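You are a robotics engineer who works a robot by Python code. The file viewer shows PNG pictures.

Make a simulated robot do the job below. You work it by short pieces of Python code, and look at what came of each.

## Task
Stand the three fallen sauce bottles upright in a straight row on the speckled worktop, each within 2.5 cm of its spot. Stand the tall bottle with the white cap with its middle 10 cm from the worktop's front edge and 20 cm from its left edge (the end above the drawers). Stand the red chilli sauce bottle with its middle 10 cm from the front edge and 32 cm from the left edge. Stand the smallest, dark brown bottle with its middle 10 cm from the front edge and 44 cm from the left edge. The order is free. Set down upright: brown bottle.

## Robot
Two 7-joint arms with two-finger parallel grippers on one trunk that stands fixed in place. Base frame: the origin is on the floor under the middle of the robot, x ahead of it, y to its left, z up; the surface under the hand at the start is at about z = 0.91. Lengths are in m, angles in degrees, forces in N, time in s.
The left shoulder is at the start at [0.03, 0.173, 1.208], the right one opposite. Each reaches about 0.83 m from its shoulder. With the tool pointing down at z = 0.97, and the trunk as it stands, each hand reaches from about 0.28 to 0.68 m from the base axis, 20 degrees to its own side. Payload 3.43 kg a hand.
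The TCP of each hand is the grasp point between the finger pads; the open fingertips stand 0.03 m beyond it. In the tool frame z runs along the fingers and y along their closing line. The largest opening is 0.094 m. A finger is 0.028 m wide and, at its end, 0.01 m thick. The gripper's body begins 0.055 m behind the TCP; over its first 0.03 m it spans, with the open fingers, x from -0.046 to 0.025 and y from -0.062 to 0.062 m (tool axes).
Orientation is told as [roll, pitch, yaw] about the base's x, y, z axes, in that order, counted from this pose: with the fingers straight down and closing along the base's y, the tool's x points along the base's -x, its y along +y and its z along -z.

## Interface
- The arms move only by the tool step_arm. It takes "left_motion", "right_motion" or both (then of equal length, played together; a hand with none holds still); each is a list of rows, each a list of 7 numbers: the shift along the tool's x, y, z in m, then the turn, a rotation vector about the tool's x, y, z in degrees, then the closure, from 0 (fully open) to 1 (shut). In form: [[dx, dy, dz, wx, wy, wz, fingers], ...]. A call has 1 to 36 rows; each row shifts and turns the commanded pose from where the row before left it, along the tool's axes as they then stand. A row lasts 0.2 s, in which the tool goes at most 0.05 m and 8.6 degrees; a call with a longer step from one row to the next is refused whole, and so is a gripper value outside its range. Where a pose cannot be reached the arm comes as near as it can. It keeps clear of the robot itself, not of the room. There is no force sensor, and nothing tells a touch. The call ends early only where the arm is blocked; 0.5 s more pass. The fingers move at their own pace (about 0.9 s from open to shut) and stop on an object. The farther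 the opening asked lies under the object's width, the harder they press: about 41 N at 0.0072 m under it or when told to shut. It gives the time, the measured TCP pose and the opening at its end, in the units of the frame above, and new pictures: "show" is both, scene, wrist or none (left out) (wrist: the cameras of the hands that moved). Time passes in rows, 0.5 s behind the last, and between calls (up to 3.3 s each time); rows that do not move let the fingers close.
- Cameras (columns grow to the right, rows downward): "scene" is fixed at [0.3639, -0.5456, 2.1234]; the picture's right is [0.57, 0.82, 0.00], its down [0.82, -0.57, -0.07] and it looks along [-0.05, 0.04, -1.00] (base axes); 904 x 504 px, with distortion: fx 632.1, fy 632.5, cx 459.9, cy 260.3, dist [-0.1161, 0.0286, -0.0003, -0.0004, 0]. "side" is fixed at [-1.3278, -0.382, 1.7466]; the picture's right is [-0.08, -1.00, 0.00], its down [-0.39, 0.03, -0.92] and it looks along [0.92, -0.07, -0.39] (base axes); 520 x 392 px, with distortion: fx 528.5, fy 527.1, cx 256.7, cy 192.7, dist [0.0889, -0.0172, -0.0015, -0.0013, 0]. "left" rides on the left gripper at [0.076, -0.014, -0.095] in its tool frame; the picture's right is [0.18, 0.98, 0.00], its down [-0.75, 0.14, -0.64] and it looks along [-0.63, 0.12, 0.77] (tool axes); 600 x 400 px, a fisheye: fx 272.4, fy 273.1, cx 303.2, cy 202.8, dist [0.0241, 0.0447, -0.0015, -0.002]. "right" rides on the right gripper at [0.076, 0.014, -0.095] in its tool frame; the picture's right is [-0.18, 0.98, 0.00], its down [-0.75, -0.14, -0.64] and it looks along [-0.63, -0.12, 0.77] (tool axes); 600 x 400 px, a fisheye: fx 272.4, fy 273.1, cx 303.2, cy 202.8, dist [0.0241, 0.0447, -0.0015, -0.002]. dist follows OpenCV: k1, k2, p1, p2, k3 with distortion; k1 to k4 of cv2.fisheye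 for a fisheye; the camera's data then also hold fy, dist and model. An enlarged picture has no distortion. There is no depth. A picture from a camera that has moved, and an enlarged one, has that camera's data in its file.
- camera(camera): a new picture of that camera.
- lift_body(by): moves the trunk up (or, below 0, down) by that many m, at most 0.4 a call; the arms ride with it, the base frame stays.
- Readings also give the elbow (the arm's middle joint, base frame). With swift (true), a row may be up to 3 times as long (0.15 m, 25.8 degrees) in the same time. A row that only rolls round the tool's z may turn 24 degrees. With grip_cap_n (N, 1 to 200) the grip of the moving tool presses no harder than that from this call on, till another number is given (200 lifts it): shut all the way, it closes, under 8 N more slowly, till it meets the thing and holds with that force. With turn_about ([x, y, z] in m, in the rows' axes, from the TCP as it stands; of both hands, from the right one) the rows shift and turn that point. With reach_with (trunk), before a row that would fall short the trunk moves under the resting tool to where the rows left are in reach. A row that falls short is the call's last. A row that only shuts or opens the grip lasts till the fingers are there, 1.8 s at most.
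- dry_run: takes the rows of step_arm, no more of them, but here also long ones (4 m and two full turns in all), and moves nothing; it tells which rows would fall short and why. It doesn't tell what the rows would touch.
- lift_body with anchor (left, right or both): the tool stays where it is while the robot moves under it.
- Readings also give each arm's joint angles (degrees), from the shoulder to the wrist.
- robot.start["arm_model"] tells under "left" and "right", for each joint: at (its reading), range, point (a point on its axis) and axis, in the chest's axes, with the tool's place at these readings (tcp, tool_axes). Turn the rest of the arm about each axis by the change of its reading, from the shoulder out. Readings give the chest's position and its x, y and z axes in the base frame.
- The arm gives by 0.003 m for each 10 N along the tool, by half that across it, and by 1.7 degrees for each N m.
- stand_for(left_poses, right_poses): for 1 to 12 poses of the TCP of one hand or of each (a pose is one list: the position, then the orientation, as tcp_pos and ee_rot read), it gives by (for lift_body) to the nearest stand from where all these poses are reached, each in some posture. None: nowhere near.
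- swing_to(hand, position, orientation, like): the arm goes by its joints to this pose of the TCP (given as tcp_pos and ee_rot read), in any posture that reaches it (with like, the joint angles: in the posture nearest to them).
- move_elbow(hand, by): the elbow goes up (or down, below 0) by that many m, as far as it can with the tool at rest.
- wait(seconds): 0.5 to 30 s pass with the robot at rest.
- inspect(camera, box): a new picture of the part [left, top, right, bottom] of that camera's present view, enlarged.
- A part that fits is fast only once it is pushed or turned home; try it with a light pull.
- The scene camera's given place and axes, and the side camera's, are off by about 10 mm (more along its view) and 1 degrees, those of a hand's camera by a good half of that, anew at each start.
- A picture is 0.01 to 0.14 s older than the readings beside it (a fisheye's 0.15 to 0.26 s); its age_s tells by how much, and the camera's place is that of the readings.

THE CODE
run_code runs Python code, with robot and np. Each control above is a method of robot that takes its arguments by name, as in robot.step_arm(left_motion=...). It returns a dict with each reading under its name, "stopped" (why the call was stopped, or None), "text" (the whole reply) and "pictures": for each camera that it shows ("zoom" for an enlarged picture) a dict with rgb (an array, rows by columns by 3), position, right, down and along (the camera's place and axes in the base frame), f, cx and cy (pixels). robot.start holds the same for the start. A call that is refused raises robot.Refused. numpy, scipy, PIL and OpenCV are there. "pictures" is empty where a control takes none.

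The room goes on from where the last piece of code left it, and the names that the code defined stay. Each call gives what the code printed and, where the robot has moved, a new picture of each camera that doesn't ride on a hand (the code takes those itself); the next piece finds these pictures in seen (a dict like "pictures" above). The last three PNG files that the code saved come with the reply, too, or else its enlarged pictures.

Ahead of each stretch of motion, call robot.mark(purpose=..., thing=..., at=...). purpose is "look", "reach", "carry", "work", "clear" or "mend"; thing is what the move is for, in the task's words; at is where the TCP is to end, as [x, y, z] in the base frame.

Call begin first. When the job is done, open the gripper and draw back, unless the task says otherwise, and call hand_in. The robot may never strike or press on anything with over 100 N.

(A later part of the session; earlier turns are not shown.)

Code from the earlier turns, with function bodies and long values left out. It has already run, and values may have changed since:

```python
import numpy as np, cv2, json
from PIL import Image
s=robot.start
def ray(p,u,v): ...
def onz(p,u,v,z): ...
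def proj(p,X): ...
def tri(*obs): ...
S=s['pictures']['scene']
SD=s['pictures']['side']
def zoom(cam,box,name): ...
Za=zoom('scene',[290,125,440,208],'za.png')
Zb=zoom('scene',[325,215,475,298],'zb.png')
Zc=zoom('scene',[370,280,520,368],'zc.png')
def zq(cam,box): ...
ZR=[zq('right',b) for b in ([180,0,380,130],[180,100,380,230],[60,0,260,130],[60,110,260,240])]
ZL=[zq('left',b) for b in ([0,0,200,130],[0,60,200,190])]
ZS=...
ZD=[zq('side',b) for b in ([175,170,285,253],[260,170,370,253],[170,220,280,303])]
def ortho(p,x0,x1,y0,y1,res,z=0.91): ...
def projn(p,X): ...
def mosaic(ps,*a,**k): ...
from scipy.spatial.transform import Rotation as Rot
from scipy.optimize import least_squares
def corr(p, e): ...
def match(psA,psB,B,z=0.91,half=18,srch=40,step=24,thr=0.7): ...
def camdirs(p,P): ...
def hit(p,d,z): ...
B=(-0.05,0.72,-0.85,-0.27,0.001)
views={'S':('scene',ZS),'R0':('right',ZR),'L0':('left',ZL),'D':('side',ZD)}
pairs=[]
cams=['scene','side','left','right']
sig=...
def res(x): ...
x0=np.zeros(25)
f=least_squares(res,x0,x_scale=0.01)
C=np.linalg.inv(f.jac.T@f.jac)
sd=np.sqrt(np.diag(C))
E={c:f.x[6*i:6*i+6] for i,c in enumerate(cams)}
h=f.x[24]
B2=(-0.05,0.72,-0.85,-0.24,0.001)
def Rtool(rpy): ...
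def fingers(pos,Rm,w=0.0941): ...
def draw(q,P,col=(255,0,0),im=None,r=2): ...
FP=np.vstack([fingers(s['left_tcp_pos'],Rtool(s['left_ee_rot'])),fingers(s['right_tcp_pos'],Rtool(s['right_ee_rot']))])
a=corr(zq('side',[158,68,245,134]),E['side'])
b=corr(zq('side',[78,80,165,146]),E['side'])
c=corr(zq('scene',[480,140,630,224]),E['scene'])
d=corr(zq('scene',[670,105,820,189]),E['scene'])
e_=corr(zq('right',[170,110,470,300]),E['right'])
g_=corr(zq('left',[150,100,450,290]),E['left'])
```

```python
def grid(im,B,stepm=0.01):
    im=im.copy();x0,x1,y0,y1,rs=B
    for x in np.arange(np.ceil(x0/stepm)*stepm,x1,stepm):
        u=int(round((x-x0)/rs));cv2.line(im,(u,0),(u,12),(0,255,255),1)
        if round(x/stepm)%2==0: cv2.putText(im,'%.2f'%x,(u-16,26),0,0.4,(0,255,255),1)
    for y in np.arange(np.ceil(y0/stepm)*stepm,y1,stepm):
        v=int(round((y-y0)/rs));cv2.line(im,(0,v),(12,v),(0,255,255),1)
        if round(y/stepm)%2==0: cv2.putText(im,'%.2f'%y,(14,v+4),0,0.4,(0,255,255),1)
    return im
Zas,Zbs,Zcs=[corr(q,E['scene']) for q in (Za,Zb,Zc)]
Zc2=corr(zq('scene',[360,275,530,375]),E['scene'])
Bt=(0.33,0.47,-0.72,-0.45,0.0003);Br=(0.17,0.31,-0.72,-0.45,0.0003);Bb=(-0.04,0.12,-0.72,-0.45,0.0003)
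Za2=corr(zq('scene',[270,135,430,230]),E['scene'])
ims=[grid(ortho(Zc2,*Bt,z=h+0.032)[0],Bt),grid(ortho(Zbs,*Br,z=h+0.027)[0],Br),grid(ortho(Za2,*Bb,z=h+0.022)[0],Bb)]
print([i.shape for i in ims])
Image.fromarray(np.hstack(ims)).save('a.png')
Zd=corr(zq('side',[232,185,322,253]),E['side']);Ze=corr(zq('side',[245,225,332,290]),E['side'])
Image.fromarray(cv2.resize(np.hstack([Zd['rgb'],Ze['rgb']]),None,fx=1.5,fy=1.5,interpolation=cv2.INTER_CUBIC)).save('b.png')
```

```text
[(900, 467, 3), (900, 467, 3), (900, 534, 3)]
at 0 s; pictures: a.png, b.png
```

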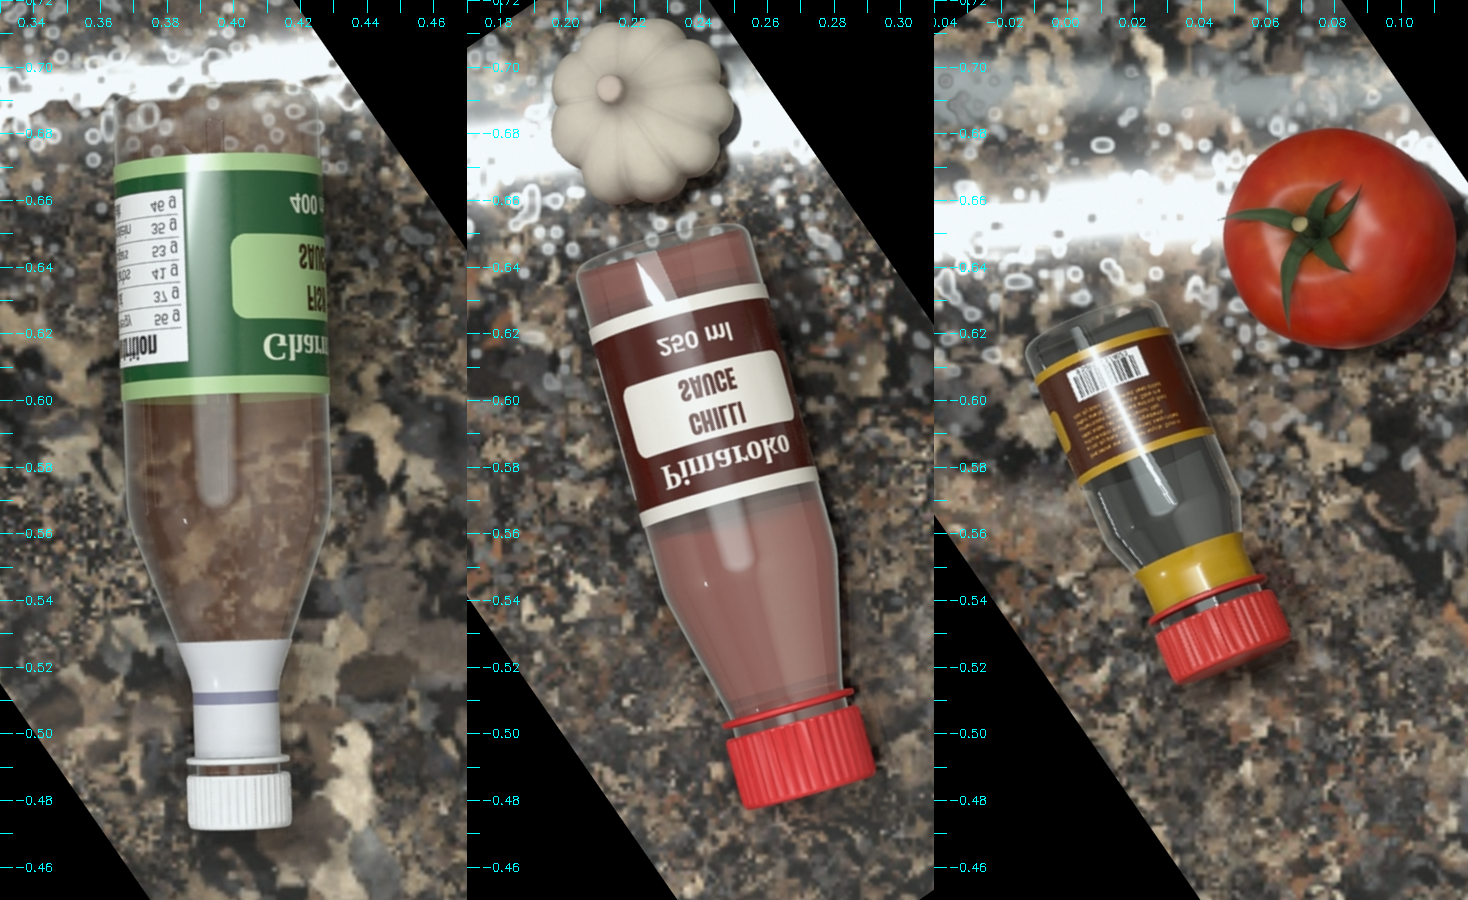

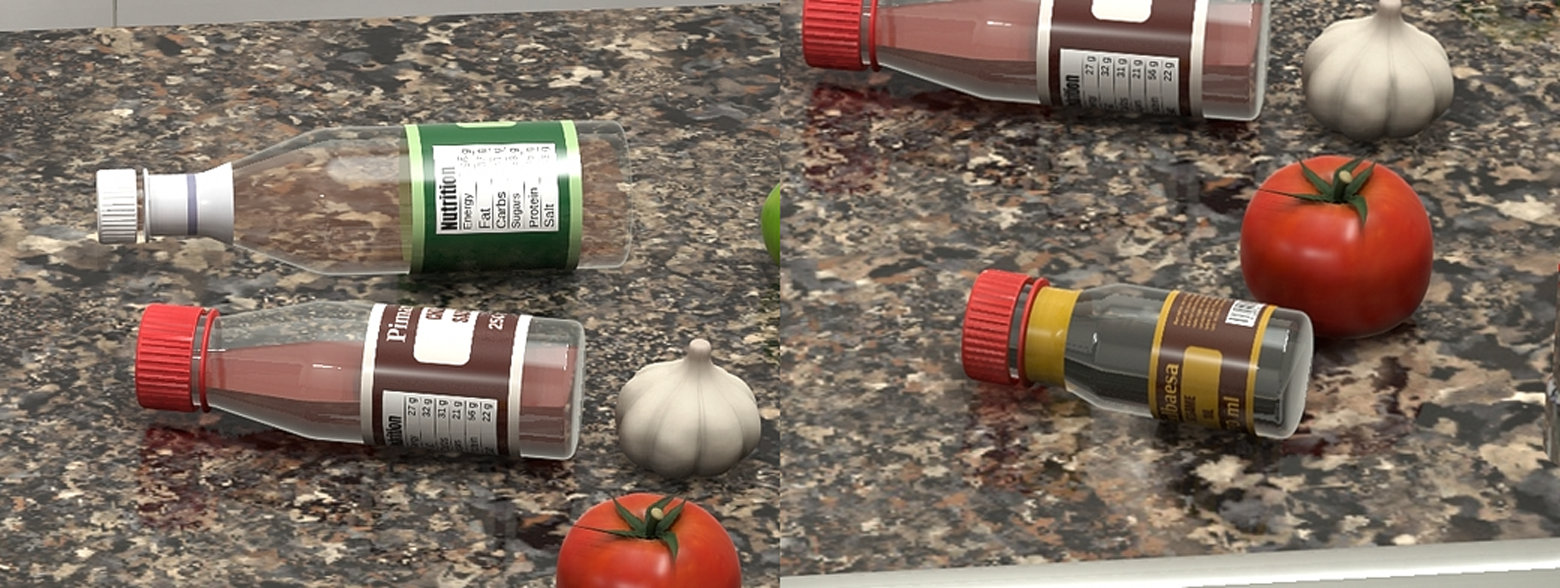

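```python
def mk(base,cap,prof):
    r=prof[0][1];b=np.array([*base,h+r]);c=np.array([*cap,h+r]);u=(c-b)/np.linalg.norm(c-b)
    return dict(b=b,u=u,r=r,L=np.linalg.norm(c-b),prof=prof)
BT=mk((0.3951,-0.6951),(0.402,-0.4713),[(0,.0311),(0.022,.0311),(0.094,.0311),(0.128,.0311),(0.167,.017),(0.207,.0155),(0.224,.0155)])
BR=mk((0.2276,-0.6486),(0.2729,-0.483),[(0,.0277),(0.018,.0277),(0.08,.0277),(0.102,.0277),(0.15,.0205),(0.172,.0205)])
BB=mk((0.0068,-0.626),(0.0494,-0.521),[(0,.0219),(0.012,.0219),(0.046,.0219),(0.066,.0219),(0.094,.0195),(0.113,.0195)])
def rings(b,u,prof,n=40):
    a=np.cross(u,[0.3,0.1,1.]);a/=np.linalg.norm(a);c=np.cross(u,a);t=np.linspace(0,2*np.pi,n,endpoint=False)
    return np.vstack([b+s_*u+r_*(np.outer(np.cos(t),a)+np.outer(np.sin(t),c)) for s_,r_ in prof])
PP=np.vstack([rings(b['b'],b['u'],b['prof']) for b in (BT,BR,BB)])
def big(q,k=1.5):
    q=dict(q);q['rgb']=cv2.resize(q['rgb'],None,fx=k,fy=k,interpolation=cv2.INTER_CUBIC);q['f']*=k
    if 'fy' in q:q['fy']*=k
    q['cx']=(q['cx']+.5)*k-.5;q['cy']=(q['cy']+.5)*k-.5;return q
Image.fromarray(np.hstack([draw(big(Zd),PP,(0,255,255),r=1),draw(big(Ze),PP,(0,255,255),r=1)])).save('a.png')
Image.fromarray(draw(big(corr(ZR[2],E['right'])),PP,(0,255,255),r=1)).save('b.png')
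Sc=corr(S,E['scene']);Dc=corr(SD,E['side'])
print('tap top',tri((Sc,66,20),(Dc,385,214)),'tap base',tri((Sc,143,92),(Dc,415,345)),'sink corner',onz(Sc,398,70,h),onz(Sc,192,208,h))
AM=s['arm_model']['right'];chest=np.array(s['chest position'])
def fk(q,chest=chest):
    Rm=np.eye(3);t=np.zeros(3);pts=[]
    for i in range(7):
        p=np.array(AM['point'][i]);a=np.array(AM['axis'][i]);a=a/np.linalg.norm(a)
        pts.append(Rm@p+t+chest)
        Ri=Rot.from_rotvec(a*np.radians(q[i]-AM['at'][i])).as_matrix()
        t=Rm@(p-Ri@p)+t;Rm=Rm@Ri
    return Rm@np.array(AM['tcp'])+t+chest,Rm@np.array(AM['tool_axes']).T,pts
lo,hi=np.array(AM['range']).T
def ik(p,Rm,q0,w=0.02):
    def r(q):
        P,Q,_=fk(q);return np.r_[(P-p)*1000,np.degrees(Rot.from_matrix(Q.T@Rm).as_rotvec())*3,w*(q-q0)]
    o=least_squares(r,np.clip(q0,lo+1,hi-1),bounds=(lo,hi));return o.x,np.linalg.norm(o.fun[:6])
Zv=np.array([0,0,1.])
def grasp(b,sc,a,clear=0.005):
    a=np.radians(a);u=b['u'];zt=-np.cos(a)*Zv-np.sin(a)*u;xt=np.cos(a)*u-np.sin(a)*Zv
    Rm=np.stack([xt,np.cross(zt,xt),zt],1)
    zt_h=h+clear+0.03*np.cos(a)+0.014*np.sin(a)
    back=max(0,(zt_h-b['b'][2])/np.cos(a))
    return b['b']+sc*u-zt*back,Rm
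def place(b,G,xy,psi):
    # bottle frame lying: (u, up) ; standing: (Z, -dir)
    d=np.array([np.cos(np.radians(psi)),np.sin(np.radians(psi)),0])
    A=np.stack([b['u'],Zv,np.cross(b['u'],Zv)],1);Bm=np.stack([Zv,-d,np.cross(Zv,-d)],1)
    T=Bm@A.T
    return np.array([*xy,h])+T@(G[0]-b['b']),T@G[1]
XL,YF=0.669,-0.277
tg={'T':(XL-0.2,YF-0.1),'R':(XL-0.32,YF-0.1),'B':(XL-0.44,YF-0.1)}
q0=np.array(AM['at'])
for nm,b,sc in (('T',BT,0.095),('R',BR,0.078),('B',BB,0.048)):
    G=grasp(b,sc,25);qg,e=ik(*G,q0+[0,0,0,0,0,0,0]);print(nm,'grasp',G[0],qg.round(),round(e,2),fk(qg)[2][3])
    for psi in (0,20,40,60,90):
        P=place(b,G,tg[nm],psi);q,e=ik(*P,qg);print('  ',psi,P[0],q.round(),round(e,2),fk(q)[2][3],fk(q)[2][5])
```

```text
tap top (array([-0.3062, -0.7642,  1.2518]), [0.0235, 0.0235]) tap base (array([-0.3404, -0.8279,  0.9151]), [0.0027, 0.0027]) sink corner [-0.0739 -0.3731  0.909 ] [-0.0791 -0.8694  0.909 ]
T grasp [ 0.3981 -0.5969  0.9471] [ 15.  53. -45.  85.  -2.  22.  57.] 0.03 [ 0.2876 -0.3235  1.3382]
   0 [ 0.462  -0.377   1.0073] [ 11.  44. -38. 127. 140.  69.  10.] 0.04 [ 0.2665 -0.3088  1.3857] [ 0.2762 -0.3771  1.0939]
   20 [ 0.4624 -0.3794  1.0073] [ 31.  39. -22. 116. 108.  61.  13.] 0.04 [ 0.2226 -0.3725  1.3779] [ 0.2879 -0.443   1.0939]
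   40 [ 0.4636 -0.3815  1.0073] [ 46.  42.  -6. 100.  75.  59.  27.] 0.02 [ 0.1971 -0.4119  1.3518] [ 0.3213 -0.501   1.0939]
   60 [ 0.4655 -0.3831  1.0073] [47. 49. -3. 81. 52. 72. 38.] 0.01 [ 0.2118 -0.4205  1.3148] [ 0.3726 -0.544   1.0939]
   90 [ 0.469  -0.384   1.0073] [ 42.  66.  -4.  44.  35. 103.  43.] 0.04 [ 0.2605 -0.4017  1.2287] [ 0.469  -0.5698  1.094 ]
R grasp [ 0.2495 -0.5687  0.9471] [ 11.  45. -55. 113.  19.   6.  41.] 0.03 [ 0.2651 -0.3169  1.3809]
   0 [ 0.3386 -0.377   0.9919] [ 31.  41. -35. 142. 127.  83.  -6.] 0.04 [ 0.2236 -0.3782  1.3699] [ 0.1528 -0.3771  1.0785]
   20 [ 0.3392 -0.3806  0.9919] [ 41.  38. -29. 130. 100.  73.  -1.] 0.03 [ 0.188  -0.4031  1.3746] [ 0.1647 -0.4441  1.0785]
   40 [ 0.341  -0.3837  0.9919] [ 47.  39. -23. 115.  76.  72.   9.] 0.02 [ 0.1783 -0.4161  1.3647] [ 0.1987 -0.5031  1.0785]
   60 [ 0.3438 -0.386   0.9919] [ 46.  43. -20. 100.  57.  79.  17.] 0.02 [ 0.1928 -0.4195  1.3436] [ 0.2509 -0.5469  1.0785]
   90 [ 0.349  -0.3874  0.9919] [ 40.  53. -21.  78.  38.  95.  19.] 0.02 [ 0.235  -0.4077  1.301 ] [ 0.349  -0.5732  1.0785]
B grasp [ 0.0277 -0.5745  0.9471] [ 59.  25. -30. 129.  11. -14.  20.] 0.03 [ 0.1008 -0.4104  1.4179]
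   0 [ 0.2128 -0.377   0.9646] [ 89.  40.  -2. 145. 100.  68. -27.] 0.04 [ 0.0329 -0.4711  1.3358] [ 0.027  -0.3771  1.0512]
   20 [ 0.2138 -0.3825  0.9646] [ 93.  38.   5. 133.  75.  59. -10.] 0.02 [ 0.022  -0.4645  1.3499] [ 0.0392 -0.4461  1.0512]
   40 [ 0.2166 -0.3874  0.9646] [ 87.  38.   5. 120.  53.  62.   5.] 0.01 [ 0.0444 -0.4659  1.3467] [ 0.0743 -0.5068  1.0512]
   60 [ 0.2209 -0.391   0.9646] [ 78.  41.   1. 108.  37.  70.  12.] 0.02 [ 0.0833 -0.4668  1.3352] [ 0.128  -0.5519  1.0512]
   90 [ 0.229  -0.3932  0.9646] [62. 47. -5. 93. 20. 84. 13.] 0.02 [ 0.1491 -0.4565  1.3129] [ 0.229  -0.579   1.0512]
at 0 s; pictures: a.png, b.png
```

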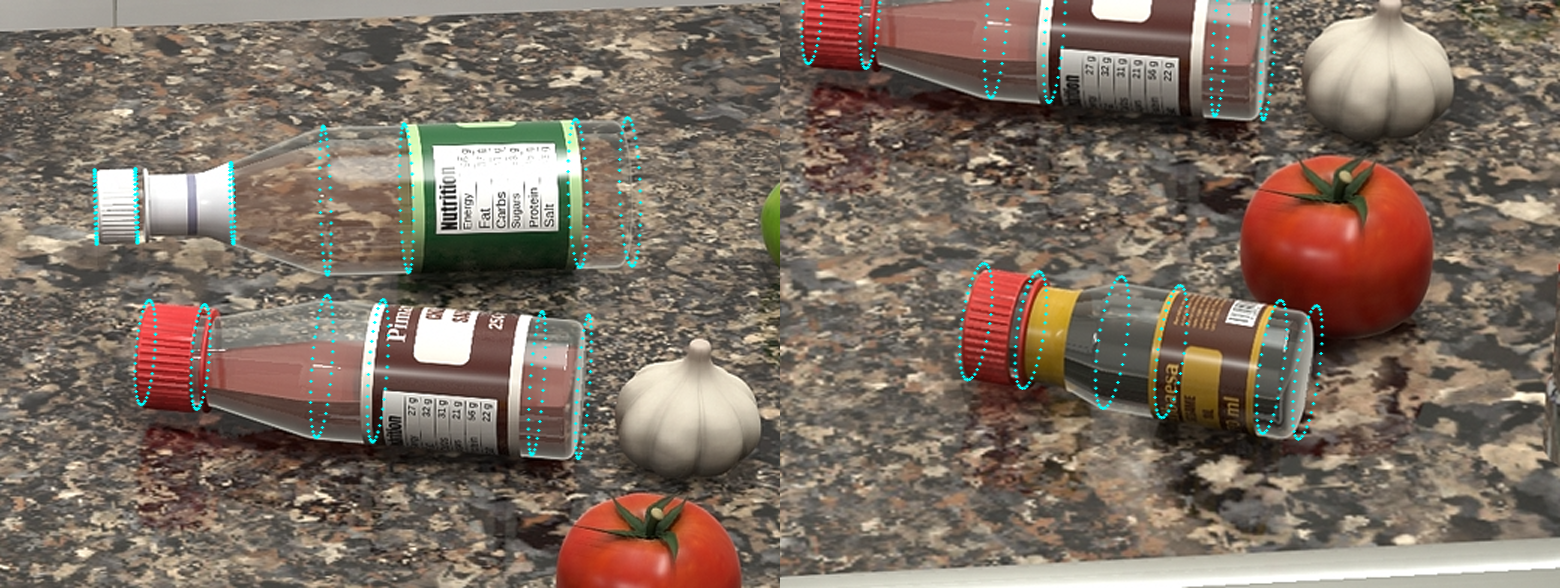

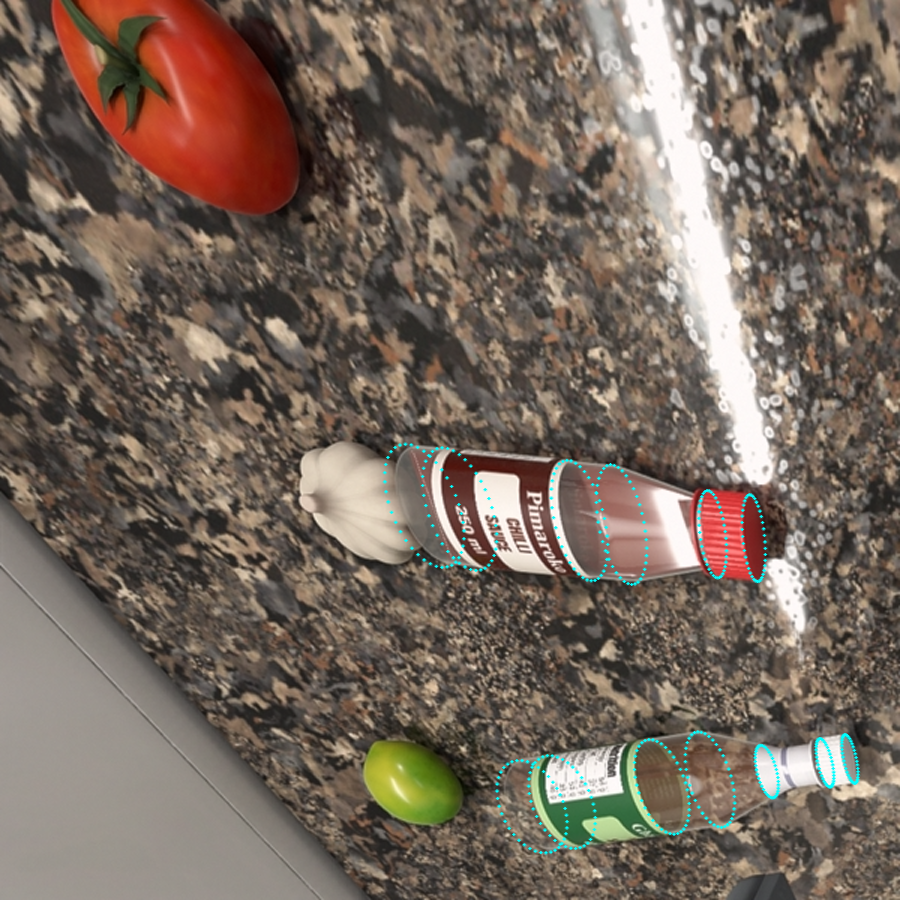

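```python
def bez(P,t):
    P=[np.array(p,float) for p in P]
    while len(P)>1: P=[(1-t)*a+t*b for a,b in zip(P[:-1],P[1:])]
    return P[0]
def sst(t,a=0,b=1):
    x=np.clip((t-a)/(b-a),0,1);return x*x*(3-2*x)
def lin(t,a=0,b=1): return np.clip((t-a)/(b-a),0,1)
def slerp(A,B,t): return A@Rot.from_rotvec(t*Rot.from_matrix(A.T@B).as_rotvec()).as_matrix()
def ang(A,B): return np.degrees(Rot.from_matrix(A.T@B).magnitude())
def sample(fn,v=0.04,w=7.8,ein=2.0,eout=3.0):
    ts=np.linspace(0,1,401);Q=[fn(t) for t in ts]
    d=np.array([((np.linalg.norm(b[0]-a[0])/v)**4+(ang(a[1],b[1])/w)**4)**.25+1e-9 for a,b in zip(Q[:-1],Q[1:])])
    c=np.r_[0,np.cumsum(d)];n=int(np.ceil(c[-1]+ein/2+eout/2))
    tt=np.linspace(0,n,n*50+1);vel=np.minimum(1,np.minimum(tt/max(ein,1e-6),(n-tt)/max(eout,1e-6)))
    sp=np.r_[0,np.cumsum((vel[1:]+vel[:-1])/2)];sp=sp/sp[-1]*c[-1]
    return [fn(float(np.interp(x,c,ts))) for x in sp[50::50]]
def torows(cur,poses):
    rows=[];p,Rm=cur[0],cur[1]
    for P,Q,g in poses:
        rows.append([*map(float,Rm.T@(P-p)),*map(float,np.degrees(Rot.from_matrix(Rm.T@Q).as_rotvec())),float(g)]);p,Rm=P,Q
    return rows
cmd=(np.array([0.308,-0.3407,1.3074]),Rtool([0,0,0]),0.0)
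def clo(wd): return 1-wd/0.0941
def reach_path(cur,G,g,back=0.09,via=None):
    pre=G[0]-back*G[1][:,2]
    Ps=[cur[0]]+(via or [])+[pre-0.08*G[1][:,2],pre]
    return lambda t:(bez(Ps,t),slerp(cur[1],G[1],lin(t,0,0.95)),cur[2]+(g-cur[2])*sst(t,0.4,0.9))
def line(cur,P,Rm,g): return lambda t:(cur[0]+(P-cur[0])*t,slerp(cur[1],Rm,t),g)
def carry_path(cur,Pl,up=0.02,lift=0.10,over=0.06):
    Ps=[cur[0],cur[0]+Zv*lift,Pl[0]+Zv*(up+over),Pl[0]+Zv*up]
    return lambda t:(bez(Ps,t),slerp(cur[1],Pl[1],sst(t,0.03,0.97)),1.0)
GT=grasp(BT,0.095,22,0.005);PT=place(BT,GT,tg['T'],45)
p1=sample(reach_path(cmd,GT,0.0));p2=sample(line(p1[-1],*GT,0.0),v=0.03);p3=sample(carry_path(p2[-1],PT,lift=0.14))
print(len(p1),len(p2),len(p3))
d=robot.dry_run(right_motion=torows(cmd,p1+p2));print(d['text'])
GR=grasp(BR,0.076,20,0.005);PR=place(BR,GR,tg['R'],50)
GB=grasp(BB,0.048,20,0.004);PB=place(BB,GB,tg['B'],55)
def up(P,dz,g=0): return (P[0]+Zv*dz,P[1],g)
def bk(P,d,g=0): return (P[0]-P[1][:,2]*d,P[1],g)
seq=[bk(GT,.09),bk(GT,0),up(GT,.06),up(PT,.04),up(PT,0),bk(PT,.1),bk(GR,.1),bk(GR,0),up(GR,.06),up(PR,.04),up(PR,0),bk(PR,.1),bk(GB,.1),bk(GB,0),up(GB,.05),up(PB,.04),up(PB,0),bk(PB,.1)]
for k in (5,11,14,18):
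    try:
        d=robot.dry_run(right_motion=torows(cmd,seq[:k]));print(k,{a:b for a,b in d.items() if a!='pictures'})
    except robot.Refused as ex: print(k,ex)
```

```text
16 6 17
every row is in reach
5 {'stopped': None, 'text': 'every row is in reach', 'every row is in reach': ''}
11 {'stopped': None, 'text': 'every row is in reach', 'every row is in reach': ''}
14 {'stopped': None, 'text': 'every row is in reach', 'every row is in reach': ''}
18 {'stopped': None, 'text': 'every row is in reach', 'every row is in reach': ''}
at 0 s; pictures: scene, side
```

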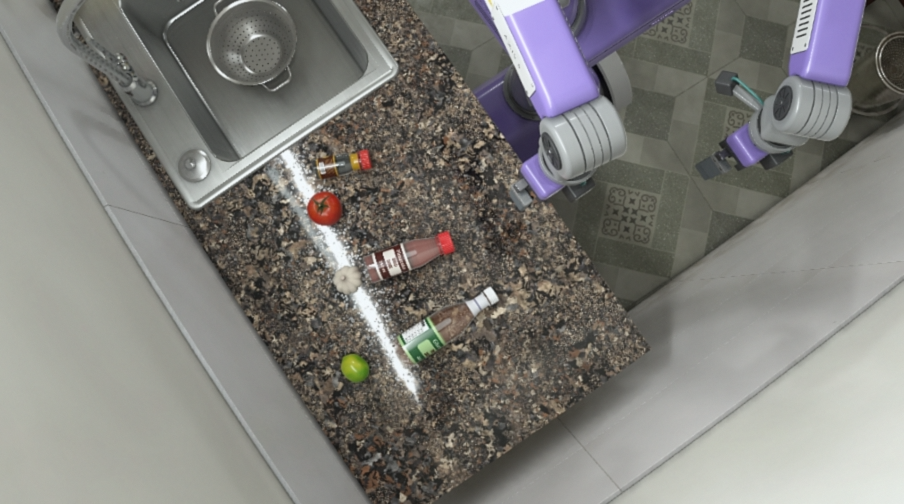

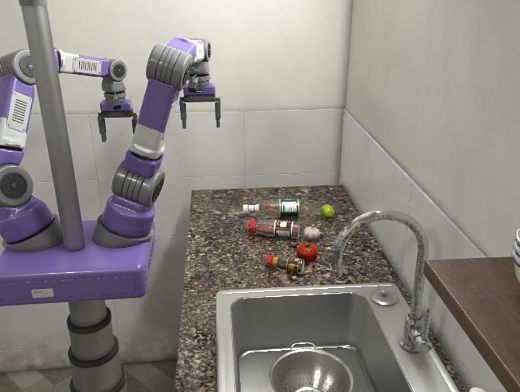

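```python
def go(poses,show='none',**k):
    global cmd,last
    rows=torows(cmd,poses)
    last=robot.step_arm(right_motion=rows,show=show,**k)
    cmd=poses[-1]
    mp=np.array(last['right_tcp_pos']);mR=Rtool(last['right_ee_rot'])
    print('t',last['t'],'stopped',last['stopped'],'pos',mp,'err',mp-cmd[0],'roterr',np.degrees(Rot.from_matrix(mR@cmd[1].T).as_rotvec()),'w',last['right_width'])
    print('joints',last['right_joint angles'],'elbow',last['right_elbow'],'chest',last.get('chest position'))
    return last
robot.mark(purpose='reach',thing='tall bottle with the white cap',at=[float(x) for x in GT[0]])
o=go(p1,show='wrist');print(o['text'])
R1=o['pictures']['right']
Image.fromarray(draw(big(corr(R1,E['right'])),PP,(0,255,255),r=1)).save('a.png')
ZR1=[zq('right',b) for b in ([200,0,400,200],[60,0,260,200],[340,0,540,200],[200,100,400,260])]
```

```text
t 3.6 stopped None pos [ 0.3972 -0.5641  1.03  ] err [-0.002  -0.0005 -0.0005] roterr [-0.0059 -0.1853 -0.0591] w 0.0941
joints [19.9, 34.7, -26.2, 91.0, -32.6, 34.1, 77.2] elbow [0.2221, -0.3354, 1.4086] chest [0.0014, 0.0003, 1.2081]
t: 3.6
left_tcp_pos: [0.4243, -0.0671, 1.233]
left_ee_rot: [0.0, 0.0, 0.0]
left_width: 0.0941
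left_joint angles: [-37.6, 35.8, -0.1, 81.7, -16.3, 75.6, 43.5]
left_elbow: [0.2017, 0.1309, 1.4785]
right_tcp_pos: [0.3972, -0.5641, 1.03]
right_ee_rot: [0.2, -22.0, -91.9]
right_width: 0.0941
right_joint angles: [19.9, 34.7, -26.2, 91.0, -32.6, 34.1, 77.2]
right_elbow: [0.2221, -0.3354, 1.4086]
right joints allow a turn about the tool's z of: [160.0, -270.0]
trunk travel left (down, up): [-0.325, 0.085]
chest position: [0.0014, 0.0003, 1.2081]
chest axes: [[1.0, 0.0, 0.0], [0.0, 1.0, 0.0002], [0.0, -0.0002, 1.0]]
at 4 s; pictures: scene, side, a.png
```

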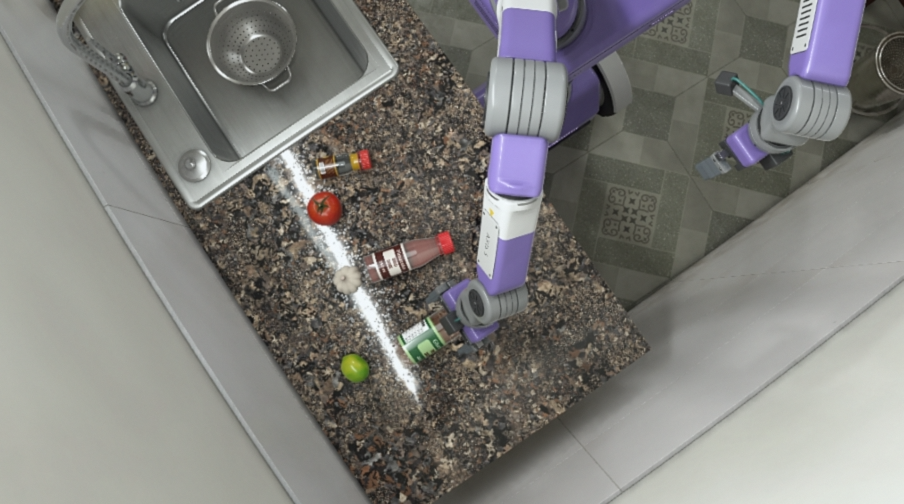

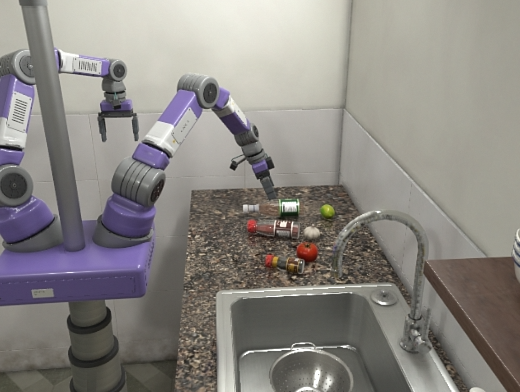

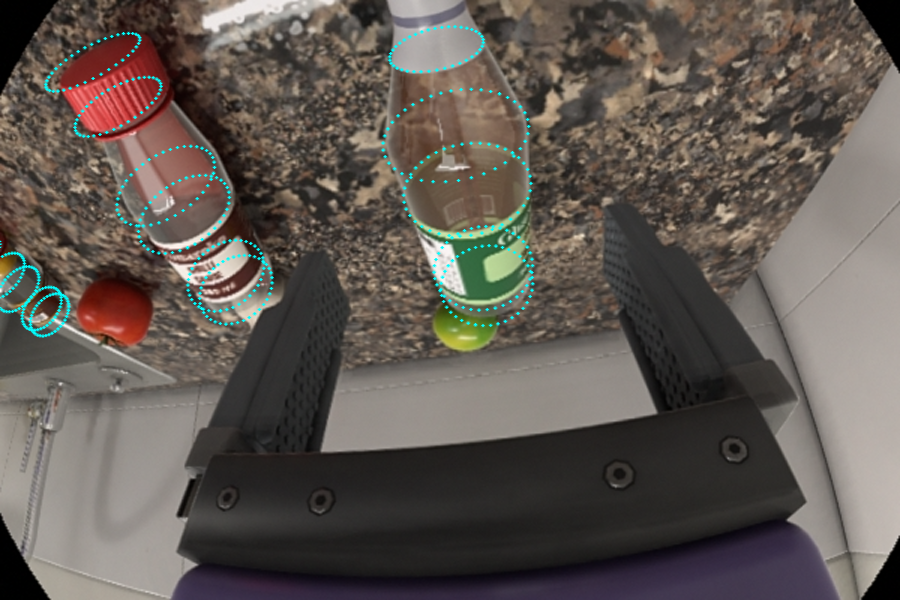

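```python
print(R1['position'],ZR1[0]['position'],R1['age_s'],ZR1[0]['age_s'])
def addview(name,cam,ps,B,ref='S'):
    views[name]=(cam,ps)
    A=[corr(p,E[views[ref][0]]) for p in views[ref][1]];Bq=[corr(p,E[cam]) for p in ps]
    Pa,Pb=match(A,Bq,B,z=h,srch=14,step=16,half=14)
    print(name,len(Pa),(Pb-Pa).mean(0))
    if len(Pa)>10: pairs.append((ref,name,camdirs(A[0],Pa),camdirs(Bq[0],Pb)))
def solve():
    global E,h,EV
    hv=[k for k in views if views[k][0] in('left','right')]
    def res(x):
        E={c:x[6*i:6*i+6] for i,c in enumerate(cams)};h=x[24];r=[]
        EV={k:x[25+6*i:31+6*i] for i,k in enumerate(hv)}
        cp={k:corr(v[1][0],E[v[0]]+EV.get(k,0)) for k,v in views.items()}
        for a,b,da,db in pairs: r.append(((hit(cp[a],da,h)-hit(cp[b],db,h))[:,:2]/0.001).ravel())
        for c in cams: r.append(E[c]/np.array(sig[c]))
        for k in hv: r.append(EV[k]/np.array([.0007]*3+[np.radians(.1)]*3))
        r.append([(h-0.91)/0.006]);return np.concatenate(r)
    x0=np.r_[np.concatenate([E[c] for c in cams]),h,np.zeros(6*len(hv))]
    f=least_squares(res,x0,x_scale=0.01);sd=np.sqrt(np.diag(np.linalg.inv(f.jac.T@f.jac)))
    E={c:f.x[6*i:6*i+6] for i,c in enumerate(cams)};h=f.x[24];EV={k:f.x[25+6*i:31+6*i] for i,k in enumerate(hv)}
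    for i,c in enumerate(cams): print(c,E[c][:3],np.degrees(E[c][3:]),sd[6*i:6*i+3])
    for k in hv: print(k,EV[k][:3],np.degrees(EV[k][3:]))
    print('h',h,sd[24],'rms',f.fun.std())
E0=dict(E);h0=h
addview('R1','right',ZR1,(0.15,0.66,-0.8,-0.4,0.001))
solve()
def shift(P):  # how an old scene-based point moves under the new fit
    a=corr(S,E0['scene']);b=corr(S,E['scene']);return hit(b,camdirs(a,np.atleast_2d(P)),P[2]+h-h0)[0]-P
for P in (BT['b'],BR['b'],BB['b'],np.array([XL,YF,h0])): print(P,shift(P))
```

```text
[ 0.4157 -0.4581  1.0902] [ 0.4157 -0.4581  1.0902] 0.227 0.227
R1 225 [0.0002 0.0004 0.    ]
scene [ 0.0071  0.0016 -0.0231] [-0.194   0.3442 -0.2878] [0.002  0.0015 0.0034]
side [-0.0028  0.0008 -0.004 ] [-0.1603  0.1078  0.3805] [0.0043 0.0024 0.0049]
left [ 0.0041  0.0034 -0.0064] [-0.2202  0.3332  0.2299] [0.0016 0.0021 0.0018]
right [-0.0063 -0.0054  0.0048] [0.178  0.3836 0.1253] [0.0009 0.0019 0.0017]
R0 [-0.0003 -0.0005  0.0005] [0.0302 0.0865 0.0484]
L0 [ 0.0001  0.0001 -0.0002] [-0.0138  0.0208  0.0144]
R1 [ 0.0001  0.0003 -0.0004] [-0.0191 -0.0625 -0.0406]
h 0.9057627709656979 0.0025586514444469904 rms 0.15128076059356543
[ 0.3951 -0.6951  0.9401] [ 0.0003 -0.0033 -0.0032]
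[ 0.2276 -0.6486  0.9367] [-0.0011 -0.003  -0.0032]
[ 0.0068 -0.626   0.9309] [-0.0029 -0.0029 -0.0032]
[ 0.669 -0.277  0.909] [ 0.0023  0.0001 -0.0032]
at 4 s; pictures: none, as the robot has not moved
```

```python
pose1=(np.array(last['right_tcp_pos']),Rtool(last['right_ee_rot']))
FP1=fingers(*pose1)
a_raw=zq('side',[222,140,309,206]);c_raw=zq('scene',[400,275,550,359]);w_raw=zq('right',[170,110,470,300])
Image.fromarray(np.hstack([draw(big(corr(a_raw,E['side'])),FP1,r=1),draw(big(corr(a_raw,E0['side'])),FP1,r=1)])).save('a.png')
Image.fromarray(np.vstack([draw(corr(c_raw,E['scene']),FP1,r=1),draw(corr(c_raw,E0['scene']),FP1,r=1)])).save('b.png')
Image.fromarray(np.hstack([draw(corr(w_raw,E['right']),FP1,r=1),draw(corr(w_raw,E0['right']),FP1,r=1)])).save('c.png')
```

```text
at 4 s; pictures: a.png, b.png, c.png
```

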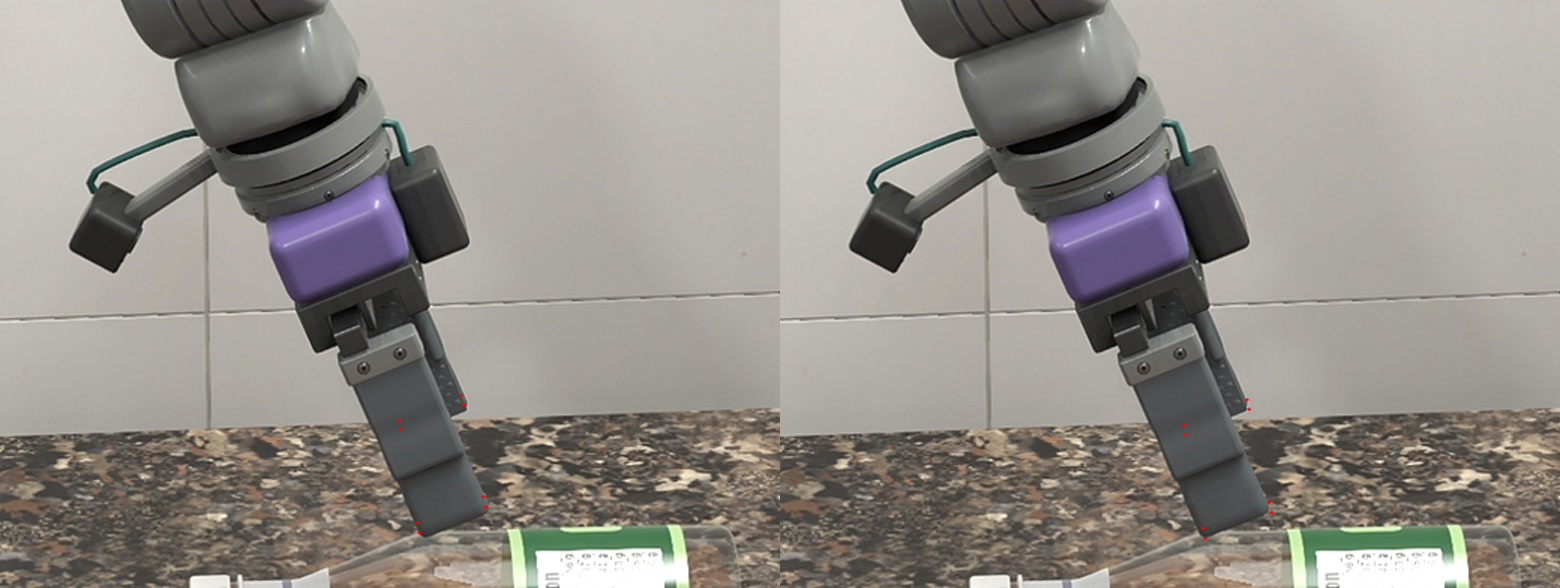

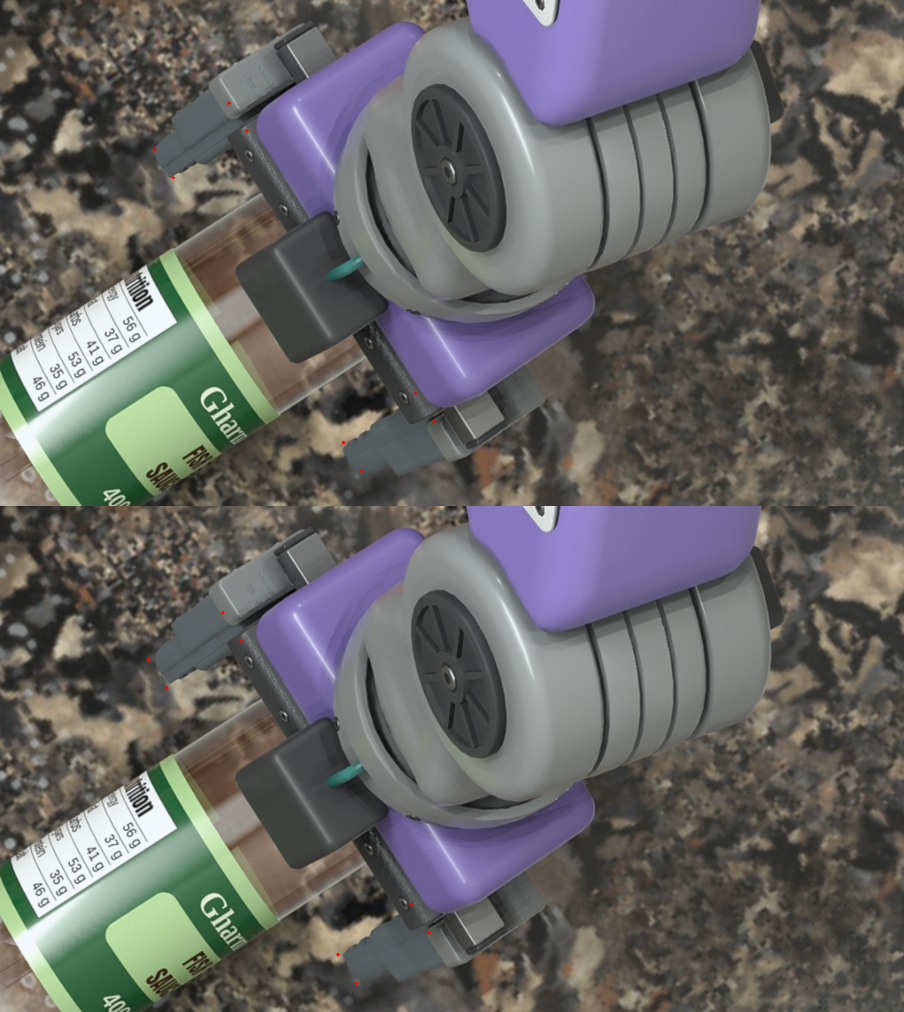

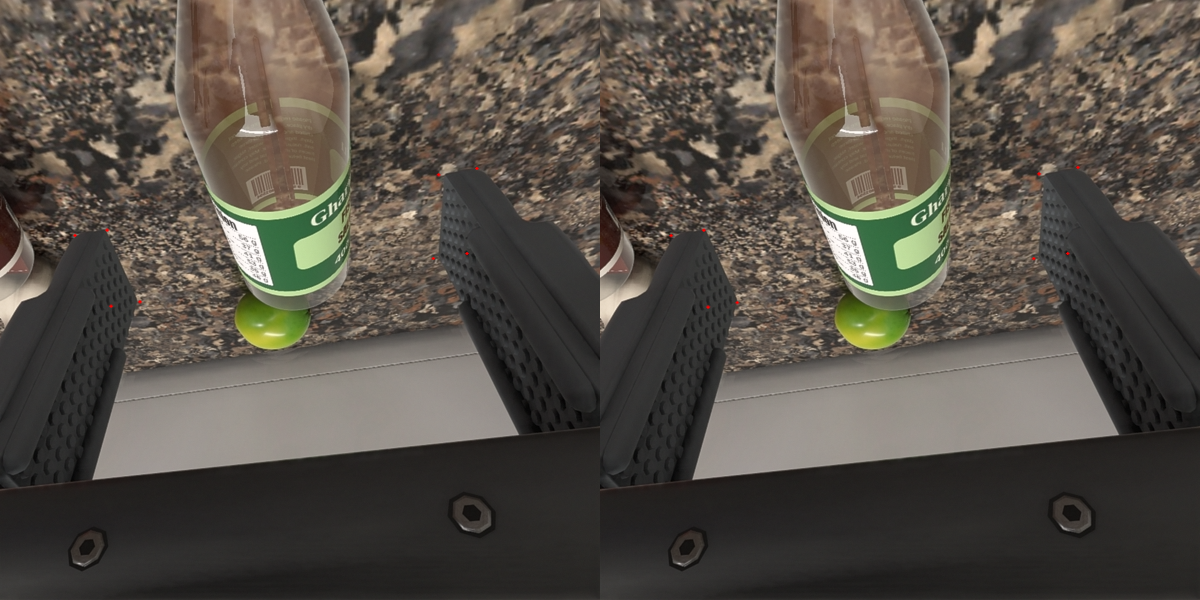

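```python
for b in (BT,BR,BB):
    b['b']=b['b']+shift(b['b']);b['b'][2]=0.9065+b['r']
XL,YF=0.671,-0.277
tg={'T':(XL-0.2,YF-0.1),'R':(XL-0.32,YF-0.1),'B':(XL-0.44,YF-0.1)}
h=0.9065
GT=grasp(BT,0.095,22,0.006);print(GT[0])
p2=sample(line(cmd,GT[0]+[0.001,0,0],GT[1],0.0),v=0.03)
p2=p2+[(p2[-1][0],p2[-1][1],1.0)]
o=go(p2,show='wrist')
poseG=(np.array(o['right_tcp_pos']),Rtool(o['right_ee_rot']))
a_raw=zq('side',[225,165,312,231])
Image.fromarray(draw(big(corr(a_raw,E['side'])),np.vstack([rings(BT['b'],BT['u'],BT['prof']),fingers(*poseG,o['right_width'])]),(0,255,255),r=1)).save('a.png')
RG=robot.camera(camera='right')['pictures']['right']
Image.fromarray(draw(big(corr(RG,E['right'])),rings(BT['b'],BT['u'],BT['prof']),(0,255,255),r=1)).save('b.png')
```

```text
[ 0.3984 -0.6003  0.9456]
t 6.6 stopped None pos [ 0.3994 -0.6006  0.945 ] err [-0.     -0.0003 -0.0006] roterr [ 0.0942 -0.1885  0.0407] w 0.0653
joints [28.8, 47.6, -24.1, 81.6, -29.6, 27.7, 74.2] elbow [0.252, -0.3683, 1.3453] chest [0.0014, 0.0005, 1.2081]
at 7 s; pictures: scene, side, a.png, b.png
```

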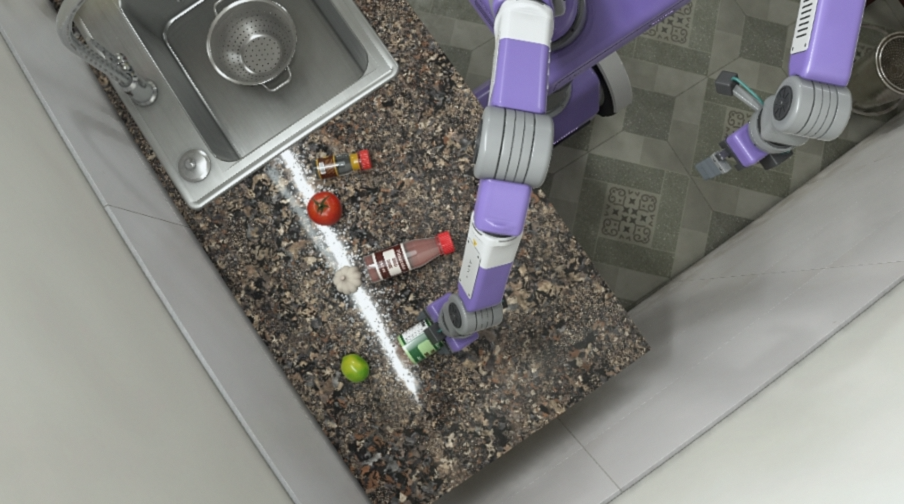

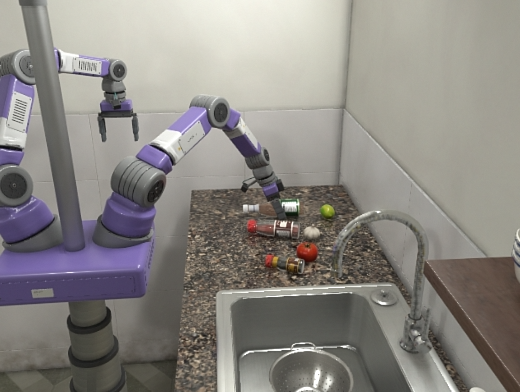

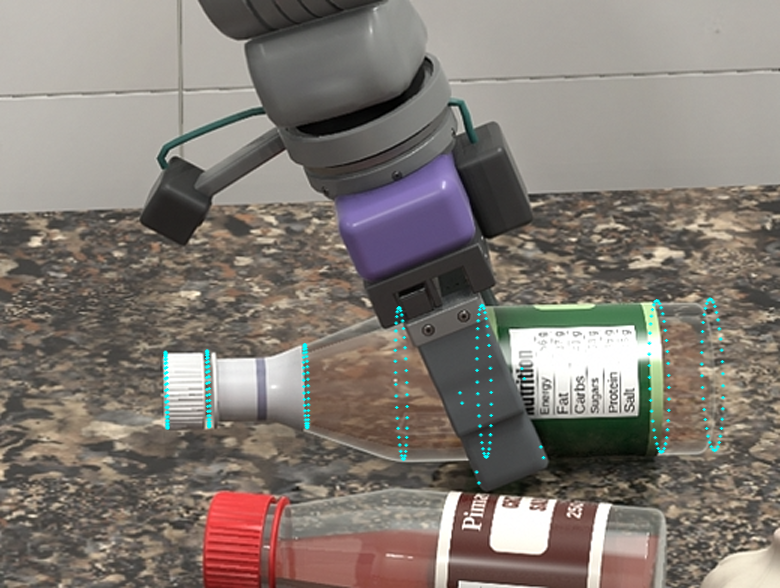

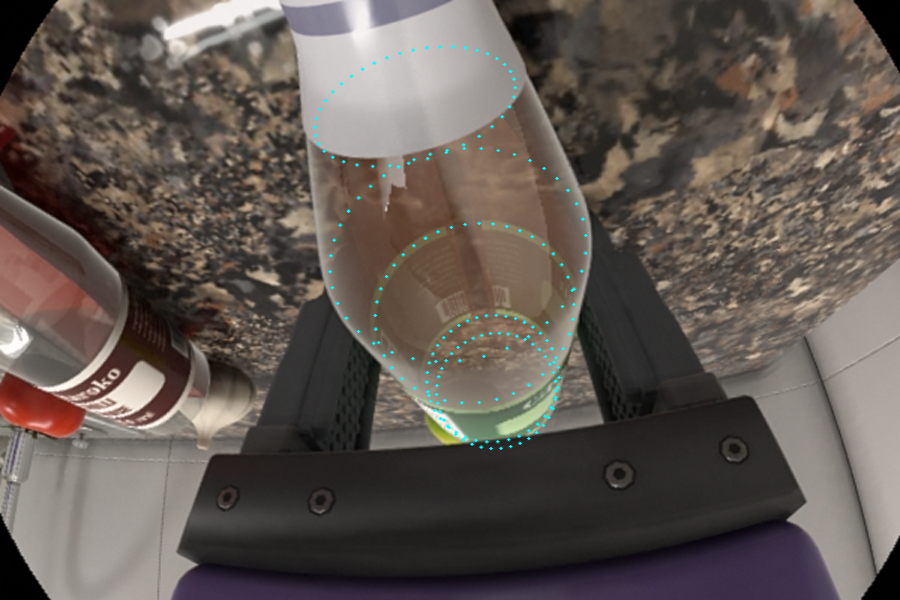

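```python
def inhand(b,pose): return pose[1].T@(b['b']-pose[0]),pose[1].T@b['u']
def clear_report(b,ih,path,others):
    for k,(P,Q,g) in enumerate(path):
        pts=rings(P+Q@ih[0],Q@ih[1],b['prof'],16);m=[]
        for ob in others:
            if isinstance(ob,dict):
                d=pts-ob['b'];sx=np.clip(d@ob['u'],0,ob['L']);m.append((np.linalg.norm(d-np.outer(sx,ob['u']),axis=1)-ob['r']).min())
            else: m.append((np.linalg.norm(pts-ob[0],axis=1)-ob[1]).min())
        print(k,P,'low %.3f'%(pts[:,2].min()-h),np.round(m,3))
lime=(np.array([0.367,-0.775,0.932]),0.03);garlic=(np.array([0.221,-0.69,0.93]),0.028);tomato=(np.array([0.079,-0.652,0.936]),0.035)
PT=place(BT,GT,tg['T'],45);ihT=inhand(BT,GT)
p3=sample(carry_path(cmd,PT,up=0.02,lift=0.15,over=0.05),v=0.035,w=7.5,ein=3,eout=3)
clear_report(BT,ihT,p3,[BR,lime])
print(robot.dry_run(right_motion=torows(cmd,p3))['text'])
```

```text
0 [ 0.3995 -0.6001  0.9513] low 0.006 [0.088 0.048]
1 [ 0.4    -0.5984  0.9684] low 0.023 [0.091 0.05 ]
2 [ 0.4024 -0.5904  0.9952] low 0.045 [0.099 0.064]
3 [ 0.4069 -0.5757  1.0185] low 0.060 [0.111 0.086]
4 [ 0.4116 -0.5602  1.0333] low 0.065 [0.121 0.109]
5 [ 0.4162 -0.5448  1.0434] low 0.065 [0.12  0.132]
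6 [ 0.4209 -0.5294  1.0505] low 0.064 [0.117 0.15 ]
7 [ 0.4255 -0.5141  1.0556] low 0.062 [0.114 0.164]
8 [ 0.4302 -0.4988  1.059 ] low 0.059 [0.111 0.18 ]
9 [ 0.4348 -0.4836  1.061 ] low 0.056 [0.108 0.198]
10 [ 0.4394 -0.4683  1.0618] low 0.053 [0.107 0.217]
11 [ 0.4441 -0.453   1.0613] low 0.050 [0.11  0.239]
12 [ 0.4487 -0.4375  1.0595] low 0.048 [0.117 0.262]
13 [ 0.4535 -0.4219  1.0561] low 0.045 [0.128 0.287]
14 [ 0.4583 -0.4059  1.0504] low 0.041 [0.143 0.314]
15 [ 0.4625 -0.392   1.0418] low 0.035 [0.159 0.336]
16 [ 0.4651 -0.3836  1.0303] low 0.026 [0.168 0.35 ]
17 [ 0.4654 -0.3826  1.0247] low 0.020 [0.169 0.351]
every row is in reach
at 7 s; pictures: scene, side
```

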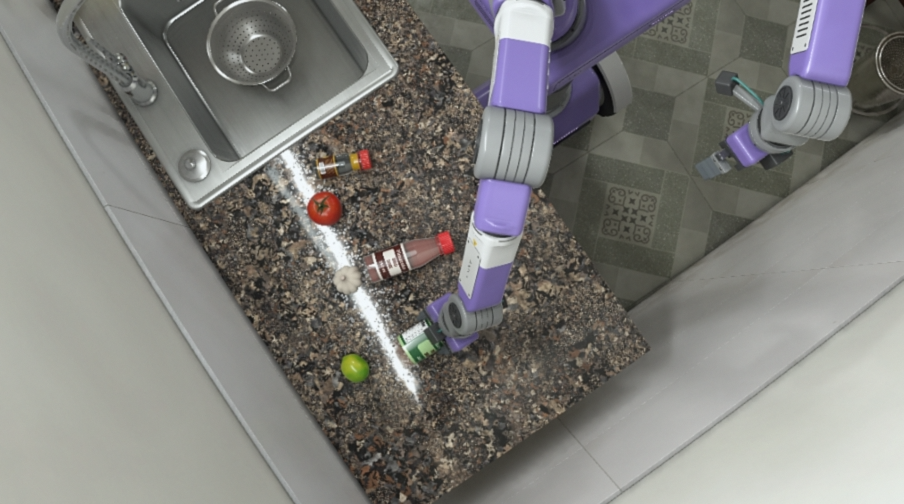

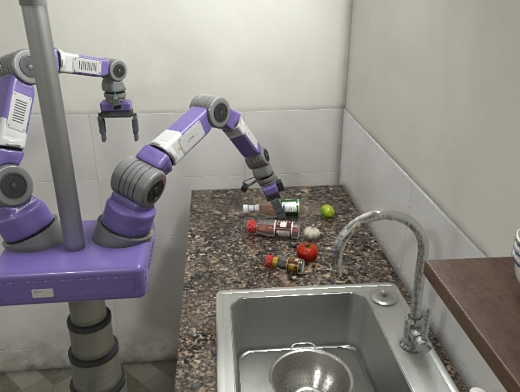

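```python
robot.mark(purpose='carry',thing='tall bottle with the white cap',at=[float(x) for x in PT[0]])
o=go(p3)
def meas(): return (np.array(last['right_tcp_pos']),Rtool(last['right_ee_rot']))
def boxaround(p,P,wd,hh):
    u,v=projn(p,P)[0];return [int(u-wd/2),int(v-hh/2),int(u+wd/2),int(v+hh/2)]
def check(b,ih,sw=110):
    P,Q=meas();base=P+Q@ih[0];u=Q@ih[1];print('base',base,'axis',u)
    pts=rings(base,u,b['prof']);mid=base+u*b['L']/2
    a=corr(zq('side',boxaround(corr(SD,E['side']),mid,sw,sw*0.754)),E['side'])
    c=corr(zq('scene',boxaround(corr(S,E['scene']),mid,150,84)),E['scene'])
    w=corr(robot.camera(camera='right')['pictures']['right'],E['right'])
    Image.fromarray(np.hstack([big(a)['rgb'],draw(big(a),pts,(0,255,255),r=1)])).save('a.png')
    Image.fromarray(draw(c,pts,(0,255,255),r=1)).save('b.png')
    Image.fromarray(draw(big(w),pts,(0,255,255),r=1)).save('c.png')
    return a,c,w
ck=check(BT,ihT)
```

```text
t 10.6 stopped None pos [ 0.4659 -0.3824  1.0267] err [0.0005 0.0002 0.002 ] roterr [-0.0614  0.2213  0.178 ] w 0.0649
joints [67.5, 44.9, 24.9, 95.7, 50.8, 51.2, 40.1] elbow [0.1405, -0.4574, 1.3261] chest [0.0006, 0.0002, 1.2087]
base [ 0.4711 -0.3769  0.9285] axis [0.0039 0.0011 1.    ]
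at 11 s; pictures: scene, side, a.png, b.png, c.png
```

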